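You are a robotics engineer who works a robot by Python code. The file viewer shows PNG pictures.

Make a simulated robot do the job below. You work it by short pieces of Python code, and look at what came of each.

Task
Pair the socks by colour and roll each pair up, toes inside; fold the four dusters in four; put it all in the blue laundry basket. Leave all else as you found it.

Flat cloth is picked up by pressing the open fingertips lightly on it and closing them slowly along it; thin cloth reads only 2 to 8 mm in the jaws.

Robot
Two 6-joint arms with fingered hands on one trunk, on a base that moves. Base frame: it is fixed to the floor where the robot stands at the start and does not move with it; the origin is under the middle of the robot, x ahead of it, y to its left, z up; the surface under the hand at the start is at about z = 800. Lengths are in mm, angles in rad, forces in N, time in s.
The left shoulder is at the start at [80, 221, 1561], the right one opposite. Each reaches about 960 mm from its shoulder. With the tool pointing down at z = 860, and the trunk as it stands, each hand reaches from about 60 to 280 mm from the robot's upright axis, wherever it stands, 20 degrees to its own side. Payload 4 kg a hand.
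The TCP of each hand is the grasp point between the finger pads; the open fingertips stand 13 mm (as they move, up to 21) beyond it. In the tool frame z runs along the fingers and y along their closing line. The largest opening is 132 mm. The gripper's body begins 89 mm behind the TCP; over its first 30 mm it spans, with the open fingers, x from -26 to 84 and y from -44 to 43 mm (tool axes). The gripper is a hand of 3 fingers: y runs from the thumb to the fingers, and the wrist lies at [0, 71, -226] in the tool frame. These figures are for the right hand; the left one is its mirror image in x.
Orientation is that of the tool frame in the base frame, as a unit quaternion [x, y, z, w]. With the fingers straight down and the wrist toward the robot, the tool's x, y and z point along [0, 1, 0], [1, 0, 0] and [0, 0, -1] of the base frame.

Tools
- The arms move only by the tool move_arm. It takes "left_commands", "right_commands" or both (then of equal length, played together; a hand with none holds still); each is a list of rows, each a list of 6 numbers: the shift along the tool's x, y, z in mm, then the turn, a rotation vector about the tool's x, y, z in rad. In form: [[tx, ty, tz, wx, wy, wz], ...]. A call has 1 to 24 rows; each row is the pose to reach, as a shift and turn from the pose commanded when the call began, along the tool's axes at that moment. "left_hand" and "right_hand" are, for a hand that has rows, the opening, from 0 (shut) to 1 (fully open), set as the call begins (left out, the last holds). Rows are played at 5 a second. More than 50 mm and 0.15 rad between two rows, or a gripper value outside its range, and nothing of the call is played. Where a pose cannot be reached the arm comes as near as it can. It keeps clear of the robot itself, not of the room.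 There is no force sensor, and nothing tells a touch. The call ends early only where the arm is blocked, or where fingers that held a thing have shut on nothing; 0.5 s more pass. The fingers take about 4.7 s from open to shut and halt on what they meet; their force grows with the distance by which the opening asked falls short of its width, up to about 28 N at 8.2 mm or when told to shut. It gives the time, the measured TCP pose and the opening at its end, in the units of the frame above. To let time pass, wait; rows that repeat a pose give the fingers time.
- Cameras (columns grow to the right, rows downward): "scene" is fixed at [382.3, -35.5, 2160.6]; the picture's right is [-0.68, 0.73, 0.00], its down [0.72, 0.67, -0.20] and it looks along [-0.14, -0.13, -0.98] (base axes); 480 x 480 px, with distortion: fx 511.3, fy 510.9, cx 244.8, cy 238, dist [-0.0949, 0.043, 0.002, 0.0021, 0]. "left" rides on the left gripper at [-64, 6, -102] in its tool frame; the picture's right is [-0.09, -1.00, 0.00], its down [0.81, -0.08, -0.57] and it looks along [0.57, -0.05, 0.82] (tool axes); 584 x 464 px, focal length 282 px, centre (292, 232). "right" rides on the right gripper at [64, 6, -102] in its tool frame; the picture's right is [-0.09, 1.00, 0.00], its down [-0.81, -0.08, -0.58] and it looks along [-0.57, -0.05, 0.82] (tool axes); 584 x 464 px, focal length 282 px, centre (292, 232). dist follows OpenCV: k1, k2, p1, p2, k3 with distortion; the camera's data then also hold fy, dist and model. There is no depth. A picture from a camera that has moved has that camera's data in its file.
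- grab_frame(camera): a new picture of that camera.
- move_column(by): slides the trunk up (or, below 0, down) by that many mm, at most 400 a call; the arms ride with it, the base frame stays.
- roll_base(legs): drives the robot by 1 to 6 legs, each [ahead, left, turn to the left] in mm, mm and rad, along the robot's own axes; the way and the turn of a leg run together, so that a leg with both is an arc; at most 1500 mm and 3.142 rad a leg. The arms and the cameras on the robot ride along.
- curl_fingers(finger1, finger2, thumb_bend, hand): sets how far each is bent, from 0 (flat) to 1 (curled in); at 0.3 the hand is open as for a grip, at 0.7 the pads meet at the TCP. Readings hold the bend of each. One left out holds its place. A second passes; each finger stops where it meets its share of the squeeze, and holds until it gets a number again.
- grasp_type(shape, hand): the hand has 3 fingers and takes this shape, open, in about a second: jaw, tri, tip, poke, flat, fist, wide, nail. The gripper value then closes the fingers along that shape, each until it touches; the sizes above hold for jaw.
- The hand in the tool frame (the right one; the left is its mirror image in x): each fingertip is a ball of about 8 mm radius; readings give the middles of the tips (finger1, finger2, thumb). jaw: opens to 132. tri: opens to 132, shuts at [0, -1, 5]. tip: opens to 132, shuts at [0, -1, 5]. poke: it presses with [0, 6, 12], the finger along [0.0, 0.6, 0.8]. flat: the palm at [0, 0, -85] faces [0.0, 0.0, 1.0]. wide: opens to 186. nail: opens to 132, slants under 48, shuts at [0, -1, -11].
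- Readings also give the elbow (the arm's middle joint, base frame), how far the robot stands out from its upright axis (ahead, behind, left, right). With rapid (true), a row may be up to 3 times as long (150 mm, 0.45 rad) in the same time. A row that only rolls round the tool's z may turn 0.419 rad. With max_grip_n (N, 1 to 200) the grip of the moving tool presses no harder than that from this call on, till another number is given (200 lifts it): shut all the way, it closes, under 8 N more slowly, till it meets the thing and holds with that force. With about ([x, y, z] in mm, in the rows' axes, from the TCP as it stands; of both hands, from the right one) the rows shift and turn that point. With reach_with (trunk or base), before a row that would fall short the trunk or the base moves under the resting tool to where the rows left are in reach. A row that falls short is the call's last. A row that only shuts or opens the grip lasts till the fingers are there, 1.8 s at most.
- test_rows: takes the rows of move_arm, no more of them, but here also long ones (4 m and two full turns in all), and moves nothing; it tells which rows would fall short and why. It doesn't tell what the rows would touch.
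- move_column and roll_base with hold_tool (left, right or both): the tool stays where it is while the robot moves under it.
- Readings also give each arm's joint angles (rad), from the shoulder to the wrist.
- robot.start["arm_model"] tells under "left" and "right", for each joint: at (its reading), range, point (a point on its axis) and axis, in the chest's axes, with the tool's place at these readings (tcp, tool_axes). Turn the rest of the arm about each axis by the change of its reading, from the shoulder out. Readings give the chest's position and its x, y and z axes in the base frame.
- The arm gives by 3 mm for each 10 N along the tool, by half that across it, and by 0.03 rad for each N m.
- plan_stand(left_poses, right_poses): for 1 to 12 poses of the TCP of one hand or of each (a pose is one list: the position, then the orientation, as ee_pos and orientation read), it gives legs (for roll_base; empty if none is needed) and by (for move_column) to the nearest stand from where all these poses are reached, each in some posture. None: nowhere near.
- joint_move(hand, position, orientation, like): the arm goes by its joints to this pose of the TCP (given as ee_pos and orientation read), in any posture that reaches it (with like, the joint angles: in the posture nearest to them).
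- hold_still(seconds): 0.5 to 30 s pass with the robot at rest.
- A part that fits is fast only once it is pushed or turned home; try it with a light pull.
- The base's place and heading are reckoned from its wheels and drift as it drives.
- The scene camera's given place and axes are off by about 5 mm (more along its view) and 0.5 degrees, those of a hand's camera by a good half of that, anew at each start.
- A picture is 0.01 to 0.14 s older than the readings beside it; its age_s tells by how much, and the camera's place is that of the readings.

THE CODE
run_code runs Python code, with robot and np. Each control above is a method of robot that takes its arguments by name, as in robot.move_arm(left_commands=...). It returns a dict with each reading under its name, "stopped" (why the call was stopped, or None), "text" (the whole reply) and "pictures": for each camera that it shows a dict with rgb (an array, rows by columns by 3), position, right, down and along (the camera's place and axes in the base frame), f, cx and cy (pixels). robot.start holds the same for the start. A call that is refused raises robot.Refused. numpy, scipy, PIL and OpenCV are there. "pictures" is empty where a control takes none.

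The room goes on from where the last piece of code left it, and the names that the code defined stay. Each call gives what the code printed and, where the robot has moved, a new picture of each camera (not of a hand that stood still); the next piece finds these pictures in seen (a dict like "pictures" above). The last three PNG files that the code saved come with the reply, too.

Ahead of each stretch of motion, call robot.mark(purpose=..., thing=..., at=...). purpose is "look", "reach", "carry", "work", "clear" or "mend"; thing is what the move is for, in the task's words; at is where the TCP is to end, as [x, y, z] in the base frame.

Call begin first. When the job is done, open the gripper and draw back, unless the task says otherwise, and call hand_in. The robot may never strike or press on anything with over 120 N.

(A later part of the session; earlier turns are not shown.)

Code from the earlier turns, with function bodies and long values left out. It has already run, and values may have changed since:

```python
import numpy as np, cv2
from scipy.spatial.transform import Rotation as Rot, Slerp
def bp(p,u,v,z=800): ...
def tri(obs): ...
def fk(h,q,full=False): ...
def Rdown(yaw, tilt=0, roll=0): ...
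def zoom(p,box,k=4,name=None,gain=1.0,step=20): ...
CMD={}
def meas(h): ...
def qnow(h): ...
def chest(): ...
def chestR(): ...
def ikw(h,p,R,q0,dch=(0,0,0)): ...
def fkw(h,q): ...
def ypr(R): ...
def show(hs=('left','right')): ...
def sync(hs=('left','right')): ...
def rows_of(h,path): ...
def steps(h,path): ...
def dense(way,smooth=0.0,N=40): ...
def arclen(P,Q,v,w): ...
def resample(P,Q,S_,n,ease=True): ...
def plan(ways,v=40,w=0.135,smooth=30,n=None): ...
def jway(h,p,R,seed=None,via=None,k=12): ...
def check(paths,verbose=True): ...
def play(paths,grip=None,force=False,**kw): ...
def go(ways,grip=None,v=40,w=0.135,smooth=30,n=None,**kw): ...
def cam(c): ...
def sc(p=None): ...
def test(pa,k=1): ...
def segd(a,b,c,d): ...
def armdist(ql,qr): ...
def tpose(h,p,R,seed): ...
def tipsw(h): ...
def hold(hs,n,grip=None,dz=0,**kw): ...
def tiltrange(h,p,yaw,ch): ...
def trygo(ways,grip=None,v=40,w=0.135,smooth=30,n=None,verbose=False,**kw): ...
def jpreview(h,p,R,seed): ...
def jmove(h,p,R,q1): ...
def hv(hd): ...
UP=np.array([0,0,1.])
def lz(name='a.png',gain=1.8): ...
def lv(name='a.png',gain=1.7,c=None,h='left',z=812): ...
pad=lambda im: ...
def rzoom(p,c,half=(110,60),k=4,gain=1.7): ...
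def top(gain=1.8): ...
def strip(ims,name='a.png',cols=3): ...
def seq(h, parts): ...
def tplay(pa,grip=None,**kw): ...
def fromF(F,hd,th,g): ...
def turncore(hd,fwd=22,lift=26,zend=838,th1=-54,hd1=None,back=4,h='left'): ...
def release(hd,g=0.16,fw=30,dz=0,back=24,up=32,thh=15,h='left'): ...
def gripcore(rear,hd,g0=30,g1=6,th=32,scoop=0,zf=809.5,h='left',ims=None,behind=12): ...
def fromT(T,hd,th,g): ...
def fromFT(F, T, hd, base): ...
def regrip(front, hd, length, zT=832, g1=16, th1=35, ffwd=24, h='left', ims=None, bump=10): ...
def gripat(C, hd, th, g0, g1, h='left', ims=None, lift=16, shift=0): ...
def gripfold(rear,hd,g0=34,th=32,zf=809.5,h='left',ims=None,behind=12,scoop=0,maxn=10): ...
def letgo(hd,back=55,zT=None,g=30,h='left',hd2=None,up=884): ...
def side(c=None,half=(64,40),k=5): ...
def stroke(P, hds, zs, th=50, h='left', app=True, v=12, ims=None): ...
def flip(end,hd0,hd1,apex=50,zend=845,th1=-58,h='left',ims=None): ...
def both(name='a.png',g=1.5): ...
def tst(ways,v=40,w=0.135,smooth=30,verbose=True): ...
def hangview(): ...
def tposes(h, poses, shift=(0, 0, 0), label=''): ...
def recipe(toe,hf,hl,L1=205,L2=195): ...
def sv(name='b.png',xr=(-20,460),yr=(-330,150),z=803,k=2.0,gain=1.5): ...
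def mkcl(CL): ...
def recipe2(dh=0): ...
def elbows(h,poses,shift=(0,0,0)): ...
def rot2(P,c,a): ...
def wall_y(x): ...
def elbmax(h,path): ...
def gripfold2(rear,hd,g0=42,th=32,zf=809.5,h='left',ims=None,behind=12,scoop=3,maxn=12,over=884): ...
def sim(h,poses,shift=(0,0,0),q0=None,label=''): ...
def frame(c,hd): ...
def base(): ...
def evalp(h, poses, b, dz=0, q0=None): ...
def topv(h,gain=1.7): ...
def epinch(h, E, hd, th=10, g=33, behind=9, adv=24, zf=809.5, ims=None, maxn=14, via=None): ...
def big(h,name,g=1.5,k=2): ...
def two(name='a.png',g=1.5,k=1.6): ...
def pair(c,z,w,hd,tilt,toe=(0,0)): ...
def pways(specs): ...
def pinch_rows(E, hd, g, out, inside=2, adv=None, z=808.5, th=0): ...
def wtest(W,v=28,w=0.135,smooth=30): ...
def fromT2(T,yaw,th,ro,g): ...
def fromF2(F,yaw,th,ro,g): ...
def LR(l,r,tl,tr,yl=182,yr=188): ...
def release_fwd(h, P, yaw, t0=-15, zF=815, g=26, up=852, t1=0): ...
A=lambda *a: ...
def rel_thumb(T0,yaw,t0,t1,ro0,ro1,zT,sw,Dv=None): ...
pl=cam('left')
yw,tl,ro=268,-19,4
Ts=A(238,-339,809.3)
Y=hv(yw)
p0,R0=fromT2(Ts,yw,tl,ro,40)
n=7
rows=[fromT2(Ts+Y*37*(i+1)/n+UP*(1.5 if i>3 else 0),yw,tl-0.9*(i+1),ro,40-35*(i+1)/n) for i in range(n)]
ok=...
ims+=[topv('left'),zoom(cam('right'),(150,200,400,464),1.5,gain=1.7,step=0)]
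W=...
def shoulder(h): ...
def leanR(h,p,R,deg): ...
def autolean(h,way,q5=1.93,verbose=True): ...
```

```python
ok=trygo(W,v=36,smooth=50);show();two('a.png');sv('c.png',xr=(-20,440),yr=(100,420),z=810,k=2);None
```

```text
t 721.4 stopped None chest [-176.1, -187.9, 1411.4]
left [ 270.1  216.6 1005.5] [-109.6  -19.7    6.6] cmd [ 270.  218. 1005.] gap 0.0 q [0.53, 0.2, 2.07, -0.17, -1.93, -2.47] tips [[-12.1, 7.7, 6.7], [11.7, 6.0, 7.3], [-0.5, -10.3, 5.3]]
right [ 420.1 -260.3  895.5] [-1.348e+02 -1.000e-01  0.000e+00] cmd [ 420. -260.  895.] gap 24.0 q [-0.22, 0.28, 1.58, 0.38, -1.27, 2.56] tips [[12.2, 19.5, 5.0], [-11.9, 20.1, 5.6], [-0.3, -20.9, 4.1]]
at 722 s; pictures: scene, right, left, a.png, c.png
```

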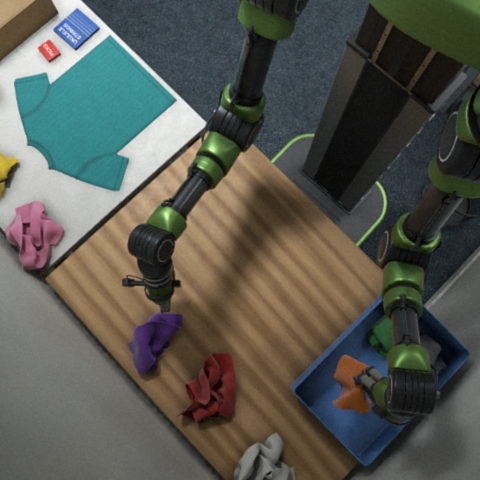

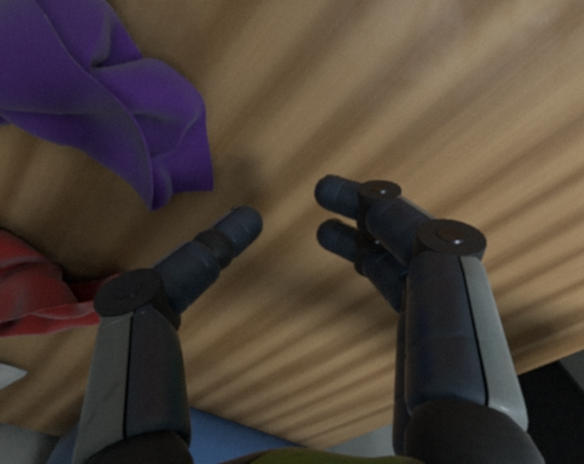

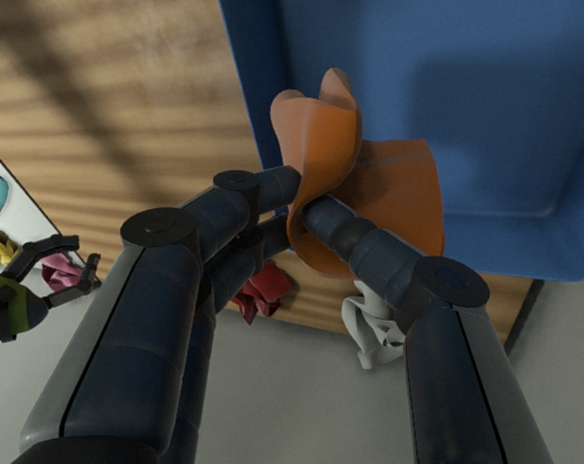

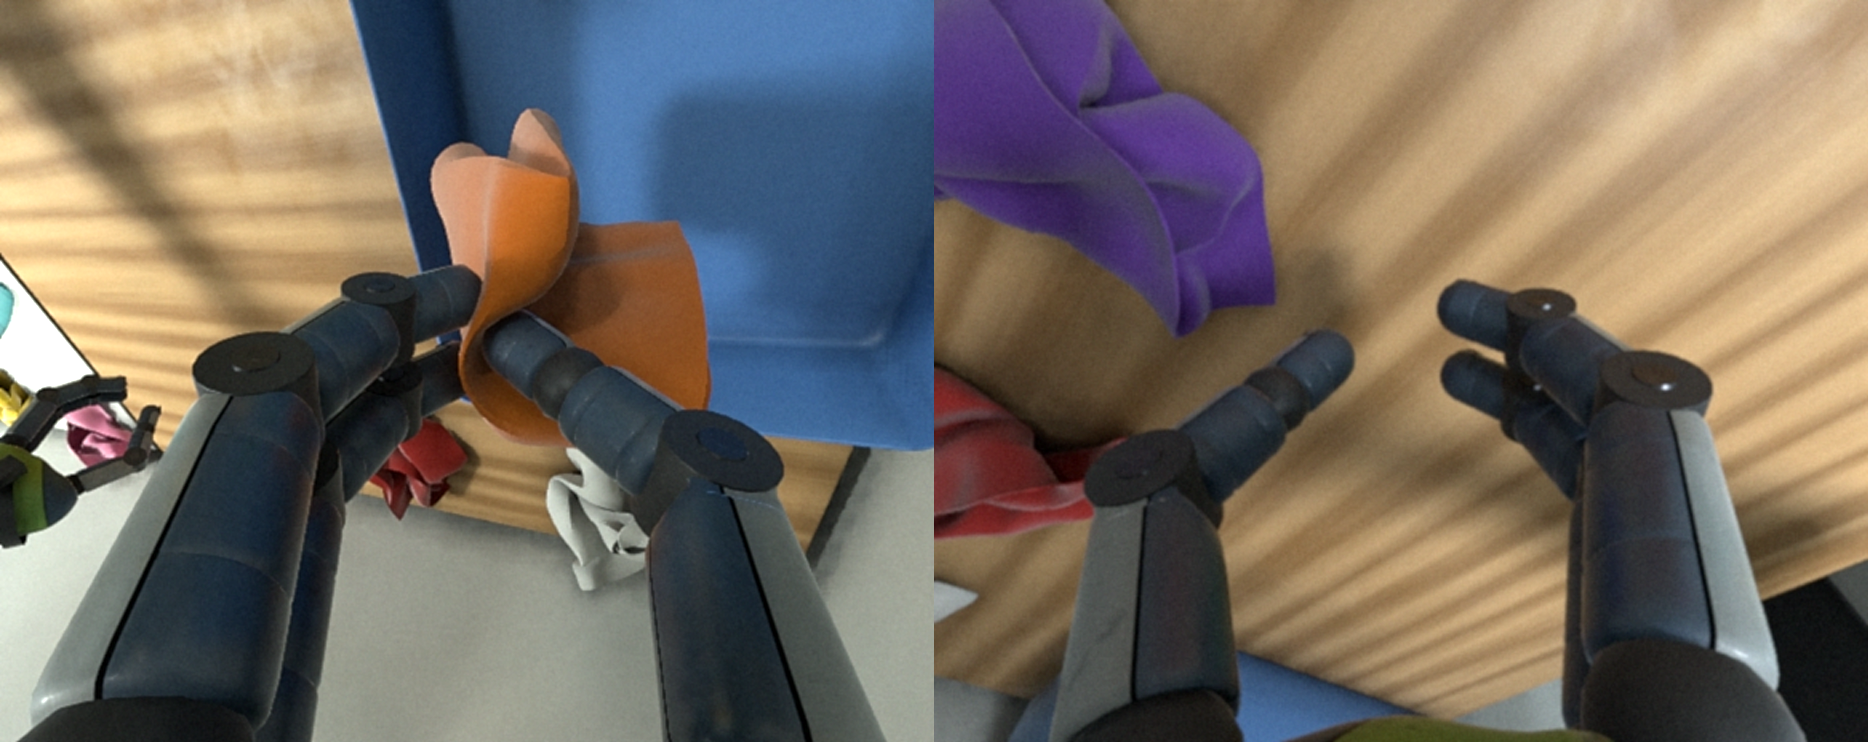

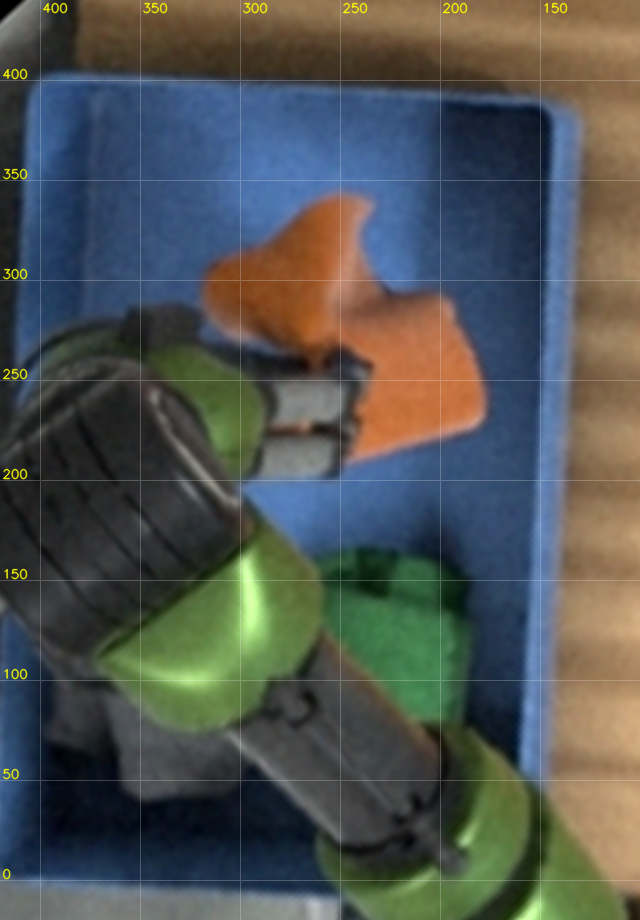

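```python
robot.mark(purpose='carry',thing='orange duster',at=[260,288,830])
W={'left':[(A(308,214,955),Rdown(251,-28,5)),(A(310,214,918),Rdown(250,-32,3)),(A(294,236,880),Rdown(250,-32,2)),(A(273,267,849),Rdown(249,-27,1)),(A(260,288,830),Rdown(248,-20,0))]}
wtest(W,v=16,smooth=20)
ok=trygo(W,v=16,smooth=20);show(['left']);big('left','a.png');sv('c.png',xr=(-20,440),yr=(100,420),z=810,k=2);None
```

```text
left n 15 err 0.3@9 margin 0.09 dq 0.08 step 16 0.064 zmin 830 wrist xmax 317 ymax 303 zmin 1066 qend [0.63, 0.18, 1.55, -0.19, -1.43, -2.59]
    ['every row is in reach'] (42, array([   6.,  107., 1056.]))
t 725.4 stopped None chest [-176.1, -187.7, 1411.4]
left [259.7 286.7 830.9] [-1.117e+02 -2.000e+01  1.000e-01] cmd [260. 288. 830.] gap 0.0 q [0.64, 0.18, 1.57, -0.18, -1.44, -2.59] tips [[-12.1, 7.7, 6.7], [11.7, 6.0, 7.3], [-0.5, -10.3, 5.3]]
at 725 s; pictures: scene, left, a.png, c.png
```

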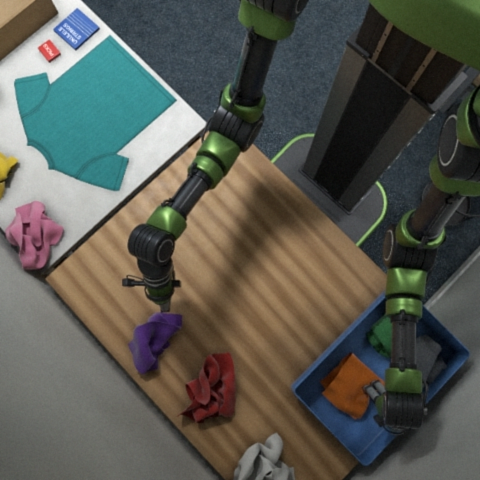

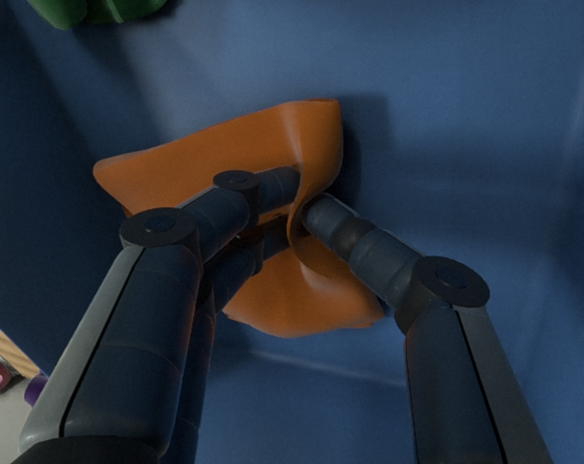

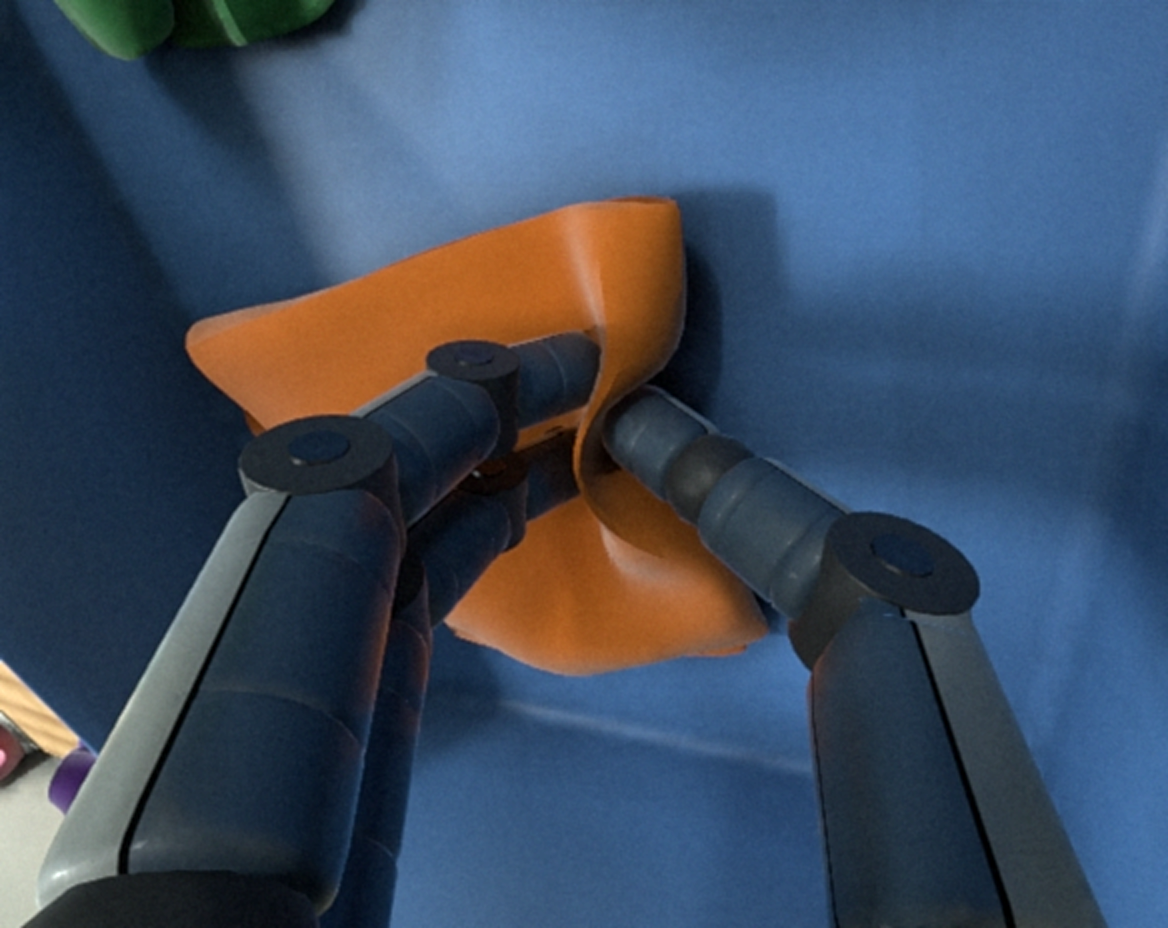

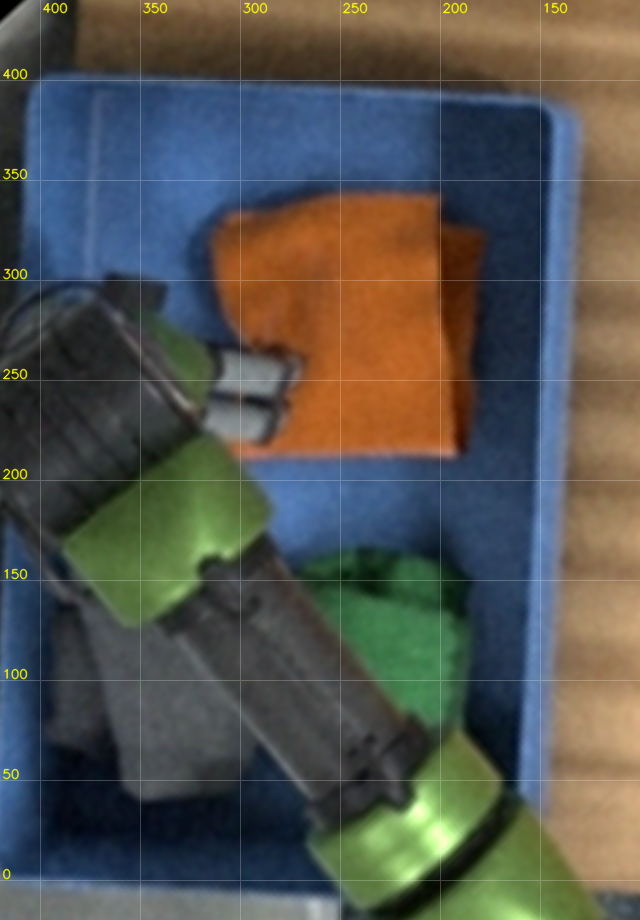

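```python
robot.mark(purpose='clear',thing='orange duster',at=[262,295,930])
F0=A(257,279,0)
rows=[fromF2(np.r_[F0[:2]+A(0,-0.5*i),z],250,t,0,gg) for i,(z,t,gg) in enumerate([(825,-17,6),(823,-15,11),(822,-13,17),(821.5,-11,22),(821,-9,28),(821,-7,33),(821,-5,39),(828,-4,40),(845,-3,40)])]
pa=seq('left',[('rows',rows),('way',[(A(262,292,900),Rdown(250,-2,0)),(A(275,240,950),Rdown(245,0,4))],dict(v=28,smooth=25))])
ok=tplay({'left':pa},{'left':40/132});show(['left']);big('left','a.png');sv('c.png',xr=(-20,440),yr=(100,420),z=810,k=2);None
```

```text
t 728.9 stopped None chest [-176.2, -188.0, 1411.4]
left [274.8 238.1 950.9] [-115.     0.2    4. ] cmd [275. 240. 950.] gap 40.0 q [0.43, 0.01, 2.09, -0.39, -1.5, -2.5] tips [[-12.0, 27.7, 4.9], [12.0, 28.0, 4.8], [0.2, -29.1, 4.4]]
at 729 s; pictures: scene, left, a.png, c.png
```

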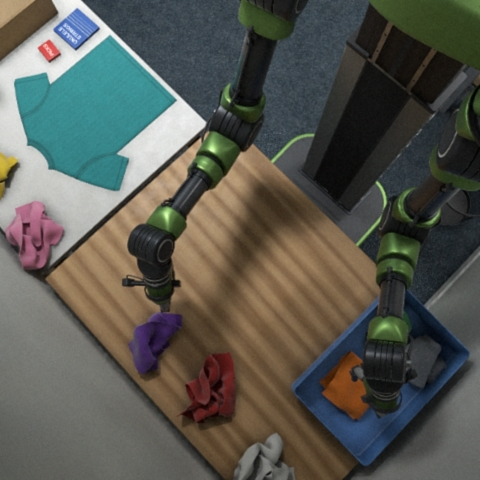

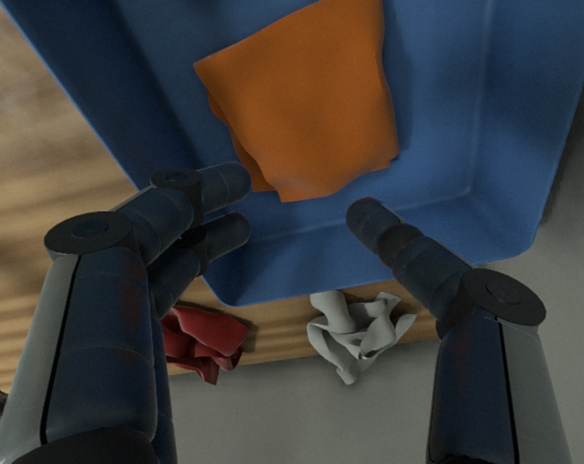

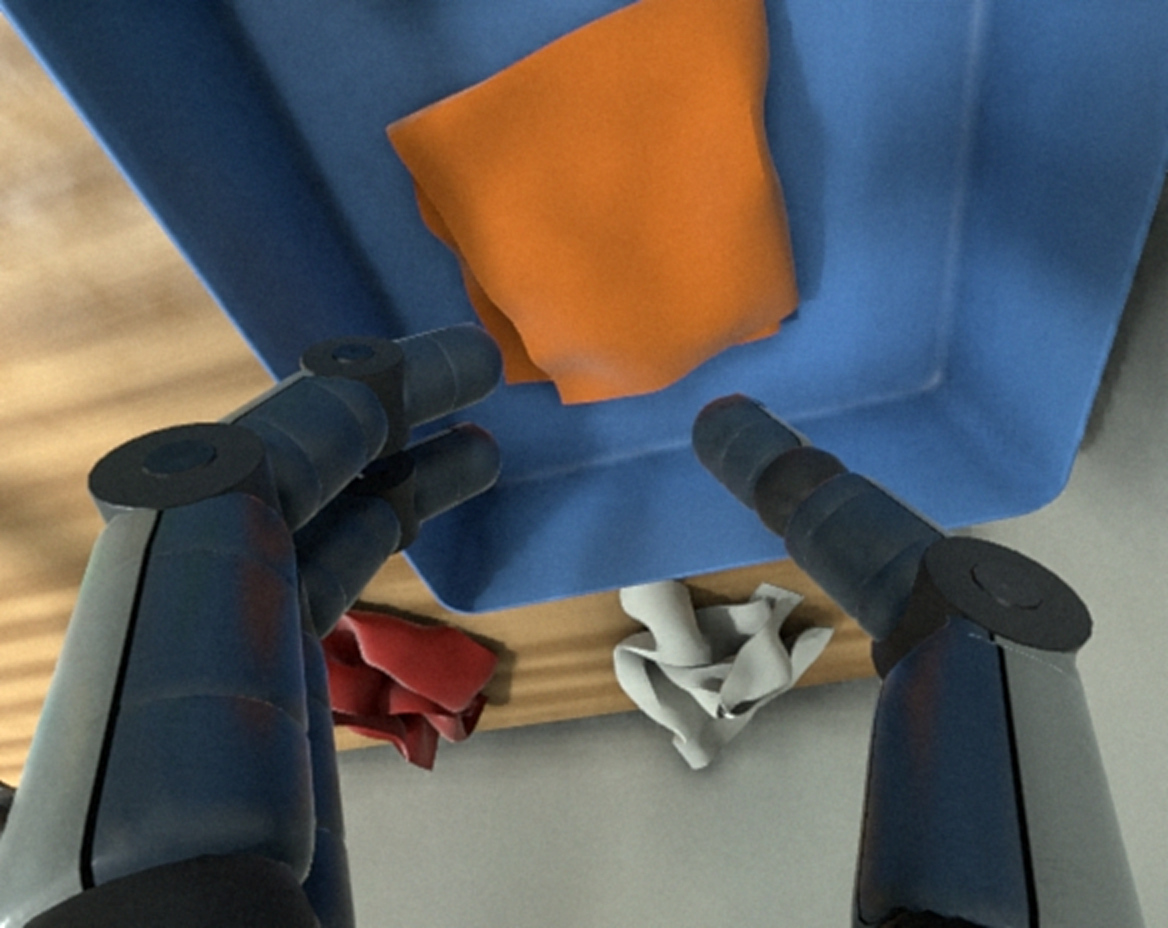

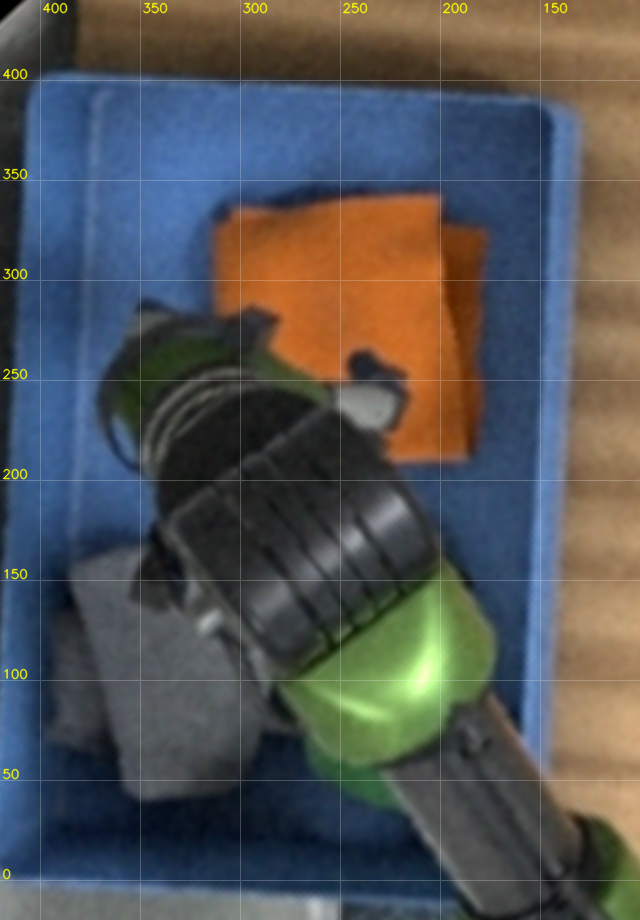

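```python
pl=cam('left');pr=cam('right');plW=pl
a=zoom(pl,(180,20,420,220),4,gain=2.0,step=0);b=zoom(pr,(0,0,240,220),3.6,gain=2.0,step=20)
strip([a,b],'a.png')
strip([zoom(pl,(150,280,430,400),5,gain=1.6,step=20)],'b.png')
sv('c.png',xr=(400,680),yr=(-290,110),z=815,k=3);None
```

```text
at 729 s; pictures: a.png, b.png, c.png
```

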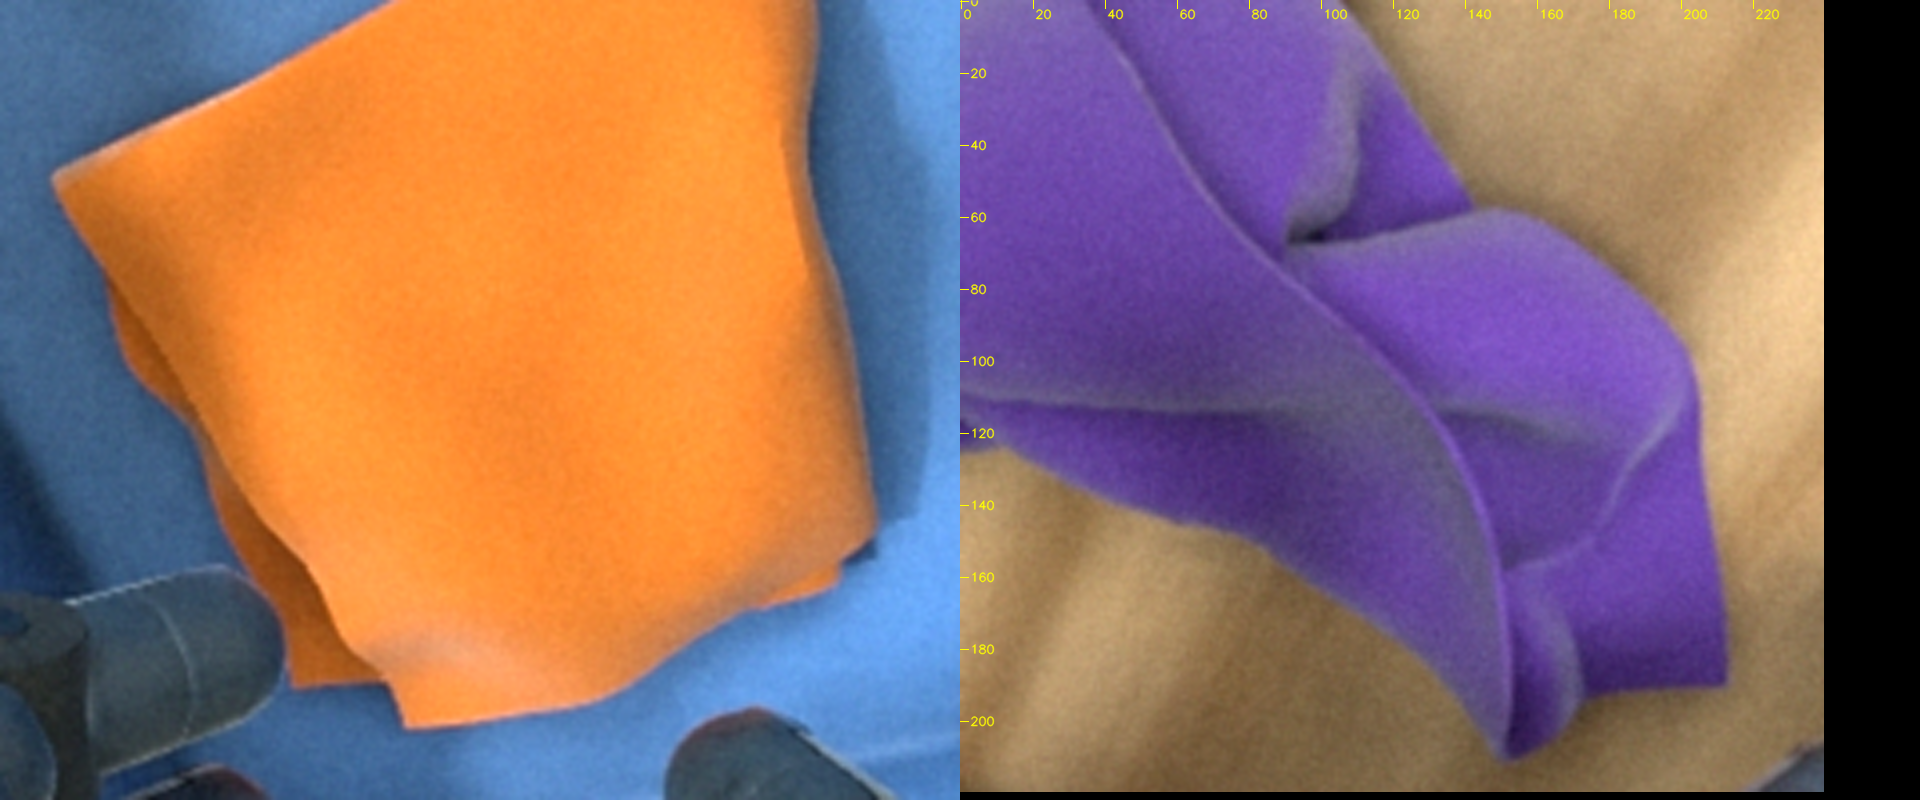

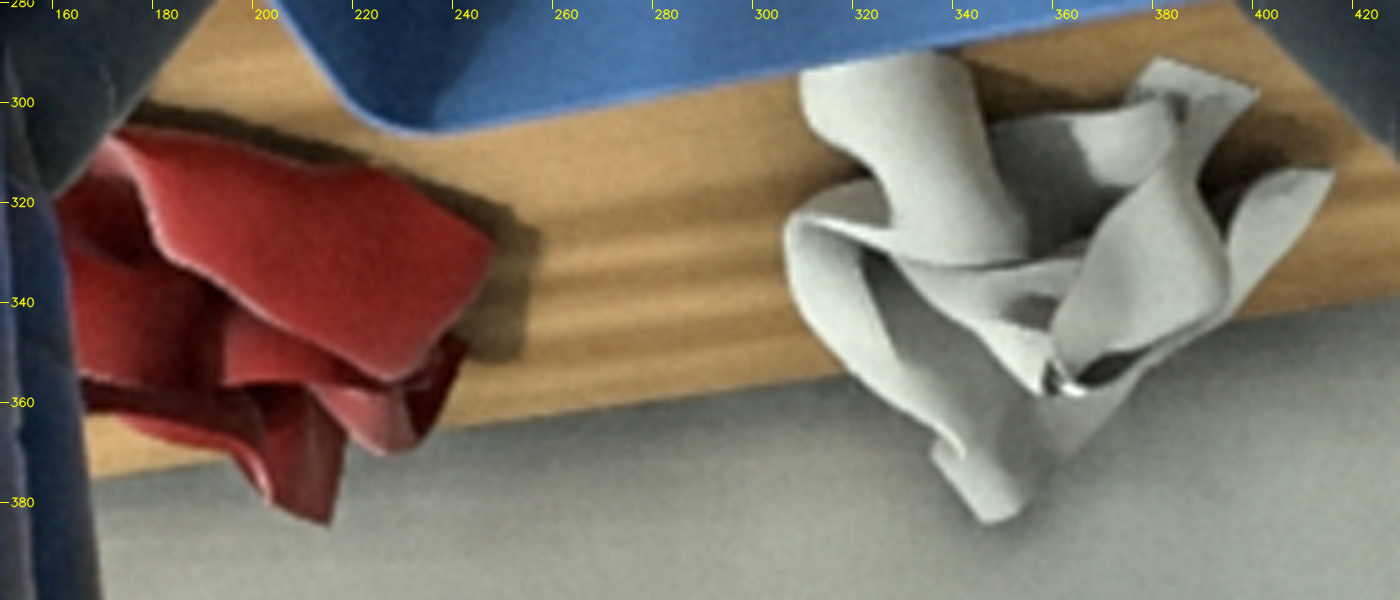

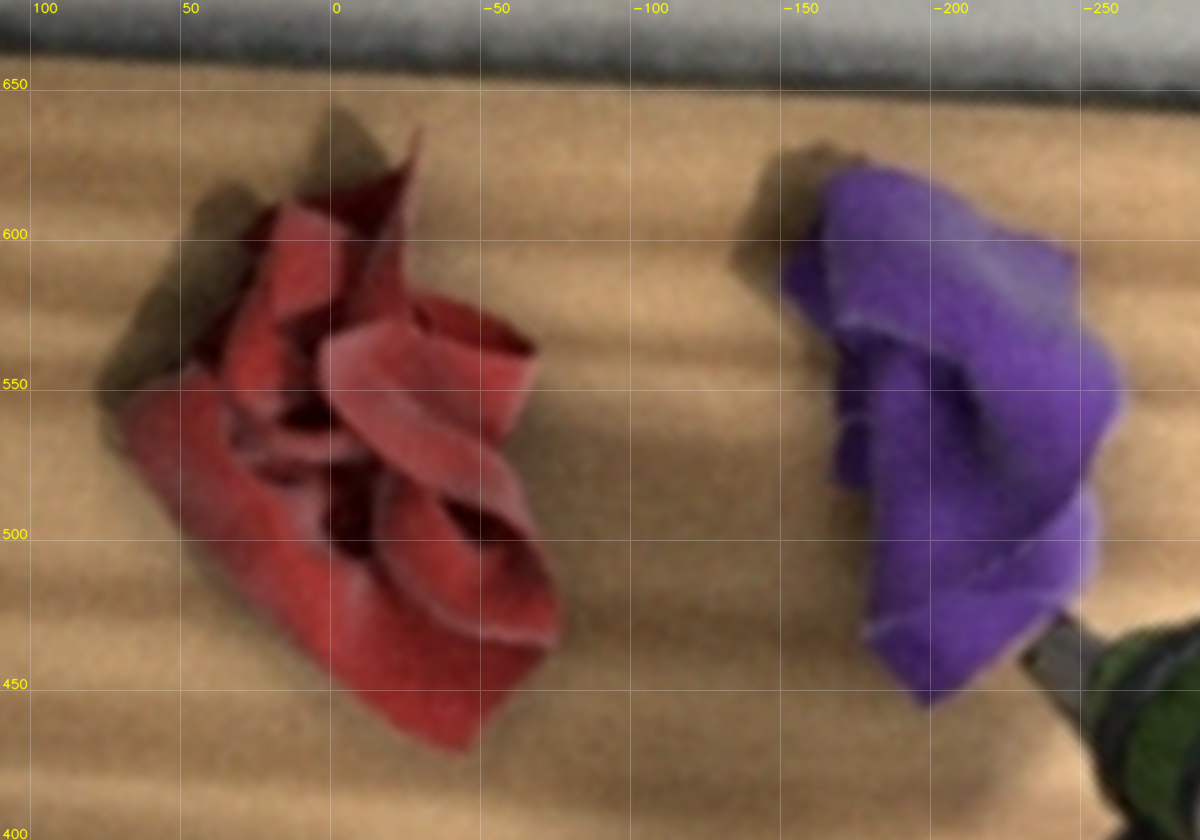

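```python
prP=cam('right')
robot.mark(purpose='reach',thing='purple duster, near corner',at=[452,-205,856])
W={'left':autolean('left',[(A(320,90,952),Rdown(228,0,4)),(A(410,-120,900),Rdown(210,0,2)),(A(450,-203,858),Rdown(204,4,0))]),
   'right':[(A(380,-350,900),Rdown(212,0,0)),(A(330,-440,900),Rdown(200,0,-10))]}
ok=trygo(W,grip={'left':28/132,'right':36/132},v=36,smooth=50,verbose=True);show();lv('a.png',z=805);pl=cam('left')
for z in (802,808,814): print(z,np.round(bp(prP,213,190,z)))
```

```text
left leans [0, 0, 0] [[-132.0, 0.0, 4.0], [-150.0, 0.0, 2.0], [-156.0, 4.0, 0.0]]
left n 15 err 0.0@13 margin 0.47 dq 0.15 step 35 0.066 zmin 858 wrist xmax 371 ymax 164 zmin 1078 qend [-0.52, 0.46, 1.18, -0.65, -1.21, -2.1]
right n 15 err 0.3@6 margin 0.34 dq 0.04 step 14 0.038 zmin 895 wrist xmax 365 ymax -317 zmin 1121 qend [0.24, 0.05, 1.88, 0.5, -1.4, 2.66]
t 733.2 stopped None chest [-176.0, -190.0, 1411.4]
left [ 450.7 -204.6  858.8] [-1.558e+02  4.000e+00  1.000e-01] cmd [ 450. -203.  858.] gap 27.0 q [-0.52, 0.44, 1.21, -0.64, -1.22, -2.1] tips [[-12.3, 21.7, 5.5], [11.4, 22.0, 6.7], [0.0, -23.8, 4.5]]
right [ 330.1 -440.7  899.8] [-160.    0.  -10.] cmd [ 330. -440.  900.] gap 35.5 q [0.23, 0.04, 1.89, 0.49, -1.4, 2.67] tips [[11.9, 26.3, 4.3], [-12.3, 26.1, 6.5], [0.1, -26.6, 3.7]]
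802 [ 445. -198.  802.]
808 [ 445. -202.  808.]
814 [ 446. -205.  814.]
at 733 s; pictures: scene, right, left, a.png
```

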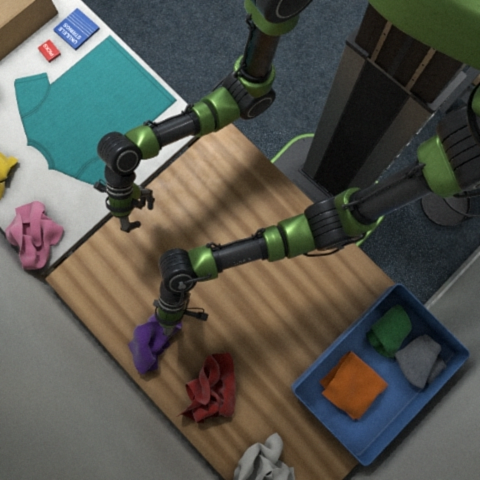

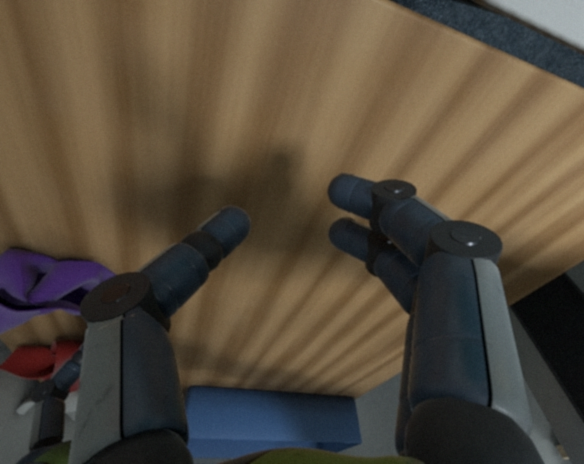

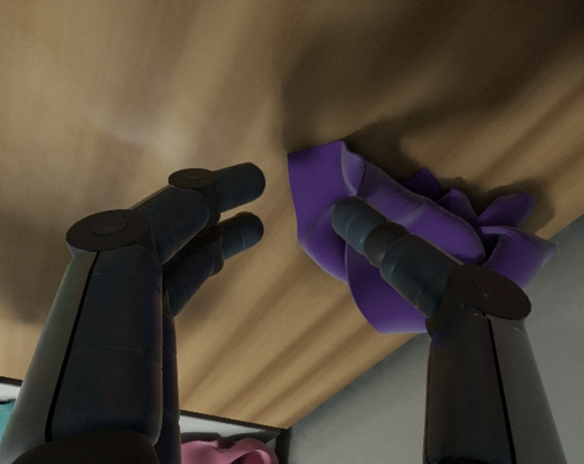

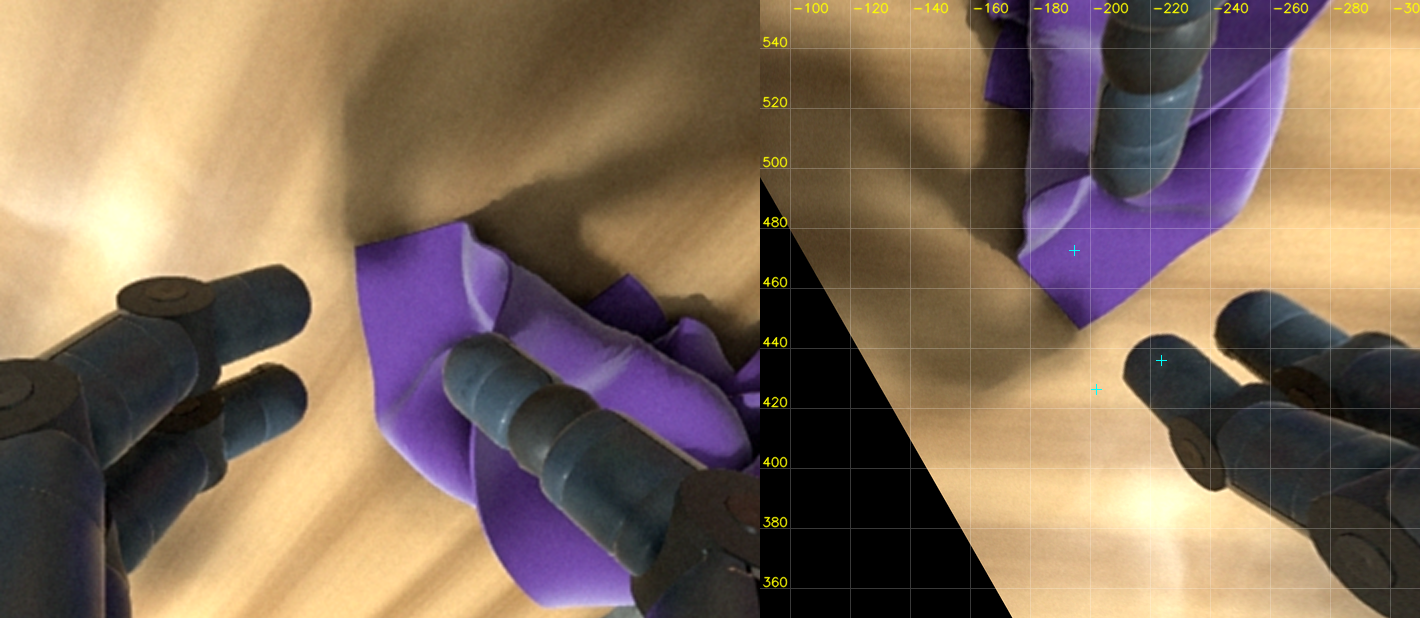

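```python
for a,b in [((288,153),(213,190)),((344,141),(172,193)),((299,240),(204,105)),((364,160),(152,210)),((358,194),(151,158))]:
    X,e=tri([(pl,*a),(prP,*b)]);print(a,np.round(X),e)
strip([zoom(pl,(270,120,570,345),4,gain=2.2,step=20)],'a.png')
```

```text
(288, 153) [ 446. -197.  802.] [array([-2.2, -0.4]), array([-1.7, -0.4])]
(344, 141) [ 470. -176.  804.] [array([-3.3, -0.6]), array([-2.6, -0.3])]
(299, 240) [ 482. -247.  805.] [array([-2.4, -0.5]), array([-2.8, -0.8])]
(364, 160) [ 473. -175.  832.] [array([-3.6, -0.8]), array([-2.9, -0.1])]
(358, 194) [ 492. -197.  812.] [array([-3.5, -0.8]), array([-3.5, -0.4])]
at 733 s; pictures: a.png
```

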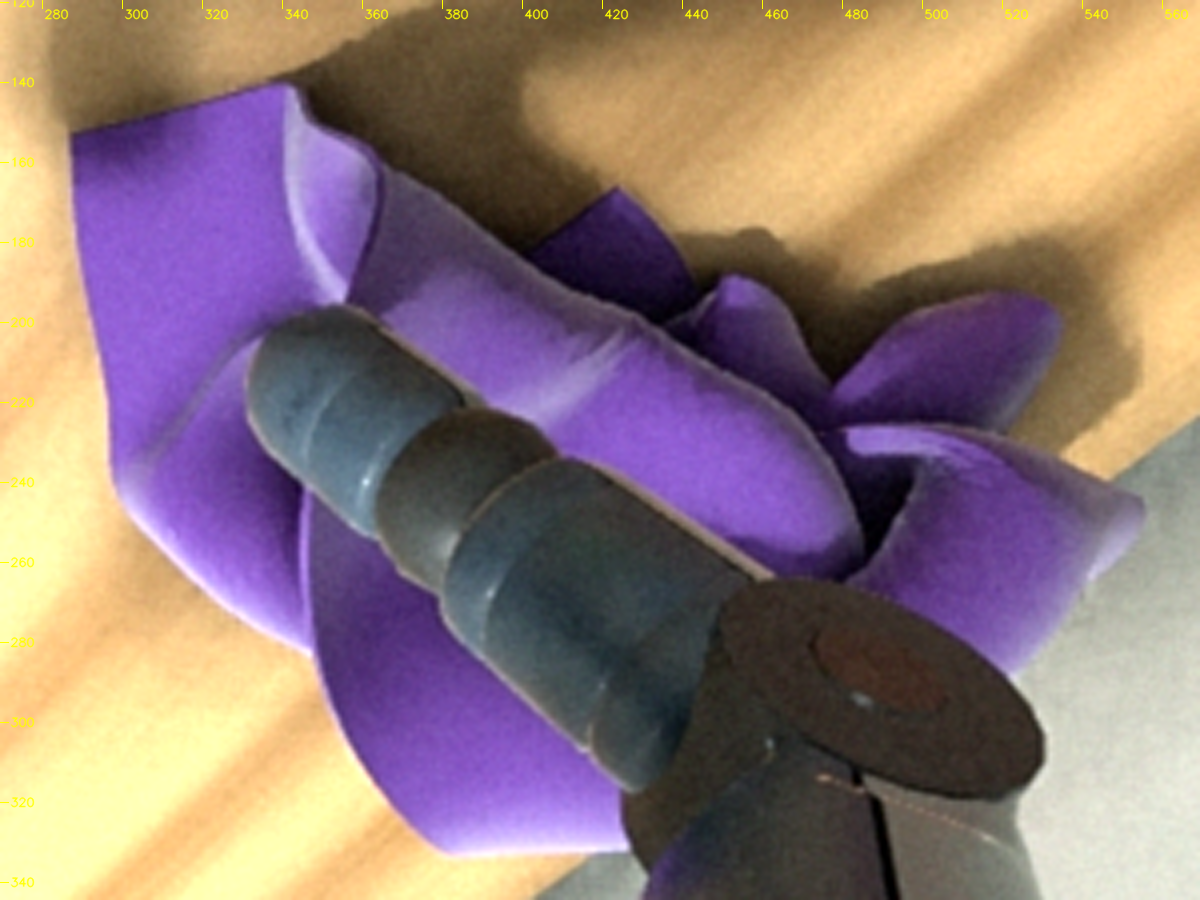

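```python
def curve3(p1,pts1,p2,pts2):
    C=np.array(pts2,float);D=np.vstack([np.linspace(C[i],C[i+1],40) for i in range(len(C)-1)])
    out=[]
    for u,v in pts1:
        best=min(((np.linalg.norm(np.r_[tuple(e)]),tuple(np.round(X))) for X,e in (tri([(p1,u,v),(p2,a,b)]) for a,b in D)))
        out.append(best[1]);print((u,v),[int(t) for t in best[1]],round(best[0],1))
    return out
curve3(pl,[(365,170),(361,185),(357,196),(347,240),(346,265),(350,290),(360,315)],prP,[(152,210),(152,180),(150,155),(145,135),(133,112),(112,88),(90,68),(65,42),(45,12)]);
print('valley');curve3(pl,[(334,203),(320,218),(305,237)],prP,[(152,158),(176,148),(186,130),(200,110)]);
```

```text
(365, 170) [509, -190, 774] 0.0
(361, 185) [506, -197, 787] 0.1
(357, 196) [503, -202, 797] 0.0
(347, 240) [500, -220, 827] 0.1
(346, 265) [504, -231, 837] 0.0
(350, 290) [510, -239, 847] 0.1
(360, 315) [520, -247, 857] 0.1
valley
(334, 203) [485, -208, 813] 0.0
(320, 218) [480, -218, 819] 0.0
(305, 237) [480, -236, 817] 0.0
at 733 s; pictures: none, as the robot has not moved
```

```python
robot.mark(purpose='reach',thing='purple duster, near corner',at=[480,-206,813])
yw=166;g=18;H=hv(yw+180)
F0=A(465,-201.5,808.3);p0,R0=fromF2(F0,yw,0,0,g)
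n=4;rows=[fromF2(F0+H*9*(i+1)/n,yw,0,0,g+(3-g)*(i+1)/n) for i in range(n)]
ok=trygo({'left':[(p0+A(-10,2,34),Rdown(172,0)),(p0+A(-4,1,10),R0),(p0,R0)]},grip={'left':g/132},v=14,w=0.145,smooth=12,verbose=True)
ims=[topv('left')]
if ok: ok=tplay({'left':rows+[rows[-1]]},{'left':0},max_grip_n=18)
ims.append(topv('left'));show(['left'])
if ok:
    robot.mark(purpose='work',thing='purple duster: spread it',at=[465,-205,850])
    ok=trygo({'left':[(A(474,-205,832),Rdown(168,2)),(A(458,-205,856),Rdown(172,8))]},v=13)
ims.append(topv('left'));strip(ims,'a.png');show(['left'])
```

```text
left n 8 err 0.1@7 margin 0.08 dq 0.17 step 13 0.130 zmin 813 wrist xmax 413 ymax -188 zmin 1039 qend [-0.4, 0.52, 0.97, -0.15, -0.8, -2.91]
t 737.9 stopped None chest [-176.7, -189.9, 1411.4]
left [ 483.3 -206.7  815.6] [166.2   0.   -0.4] cmd [ 483.  -206.   813.3] gap 0.0 q [-0.4, 0.52, 0.98, -0.16, -0.82, -2.91] tips [[-12.1, 9.2, 6.1], [11.9, 2.5, 4.0], [0.6, -3.5, 4.1]]
t 739.4 stopped None chest [-176.2, -189.9, 1411.4]
left [ 458.8 -205.9  856.8] [ 1.721e+02  7.800e+00 -1.000e-01] cmd [ 458. -205.  856.] gap 0.0 q [-0.45, 0.35, 1.34, -0.3, -0.9, -2.73] tips [[-12.1, 9.2, 6.1], [11.9, 2.5, 4.0], [0.6, -3.5, 4.1]]
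at 739 s; pictures: scene, left, a.png
```

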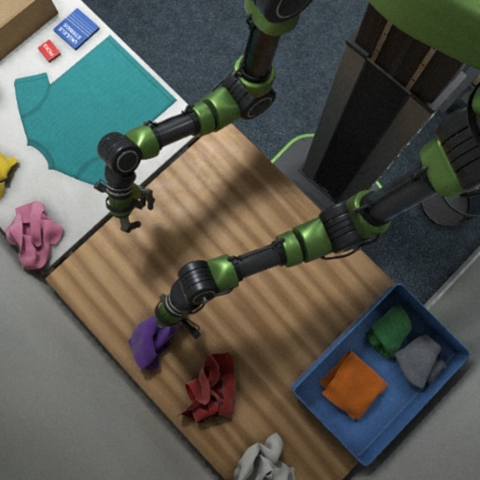

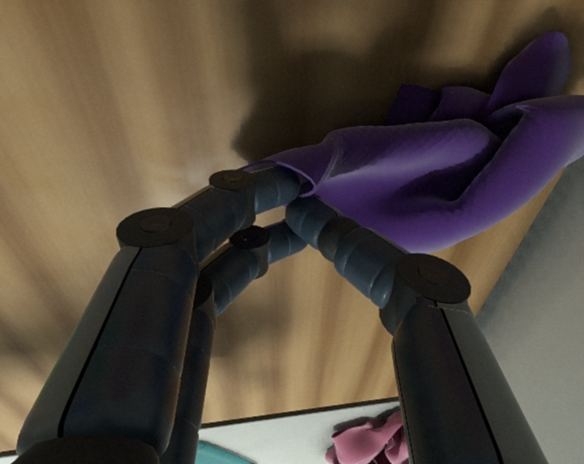

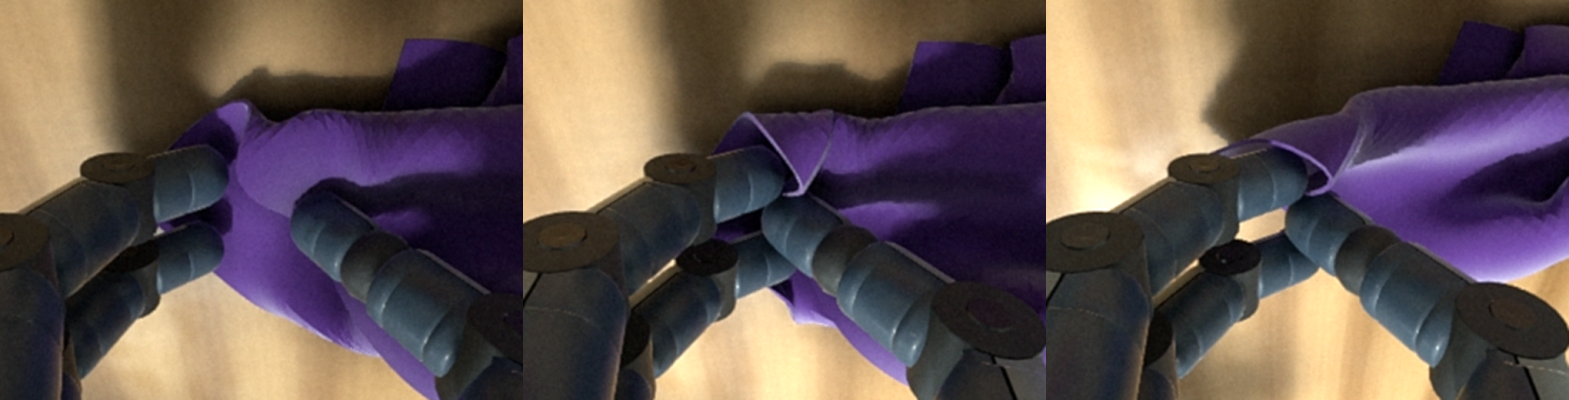

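```python
robot.mark(purpose='work',thing='purple duster: let it hang out',at=[400,-215,1170])
W={'left':autolean('left',[(A(425,-208,940),Rdown(174,20)),(A(405,-212,1060),Rdown(176,40)),(A(400,-215,1170),Rdown(178,58))]),
   'right':[(A(370,-420,945),Rdown(196,8,-48))]}
if wtest(W,v=30):
    ok=trygo(W,v=30);show();two('a.png');sv('c.png',xr=(200,560),yr=(-450,-50),z=950,k=2.4)
```

```text
left leans [0, 0, 0] [[174.0, 20.0, 0.0], [176.0, 40.0, 0.0], [178.0, 58.0, 0.0]]
left n 12 err 0.2@11 margin 0.29 dq 0.13 step 29 0.084 zmin 872 wrist xmax 343 ymax -191 zmin 1082 qend [-0.72, 0.09, 2.17, -1.03, -0.83, -2.41]
right n 12 err 0.1@11 margin 0.24 dq 0.06 step 6 0.061 zmin 902 wrist xmax 329 ymax -508 zmin 1085 qend [0.42, 0.25, 1.51, 1.11, -1.48, 2.76]
    ['every row is in reach'] (354, array([ -43.,  -10., 1041.]))
t 742.4 stopped None chest [-176.4, -190.2, 1411.4]
left [ 399.9 -217.2 1170.6] [177.6  58.1  -0.6] cmd [ 400. -215. 1170.] gap 0.0 q [-0.73, 0.09, 2.17, -1.04, -0.83, -2.41] tips [[-12.1, 9.2, 6.1], [11.9, 2.5, 4.0], [0.6, -3.5, 4.1]]
right [ 369.7 -421.1  945.2] [-164.     8.1  -48.3] cmd [ 370. -420.  945.] gap 35.5 q [0.43, 0.24, 1.52, 1.12, -1.49, 2.77] tips [[11.9, 26.3, 4.3], [-12.3, 26.1, 6.5], [0.1, -26.6, 3.7]]
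at 744 s; pictures: scene, right, left, a.png, c.png
```

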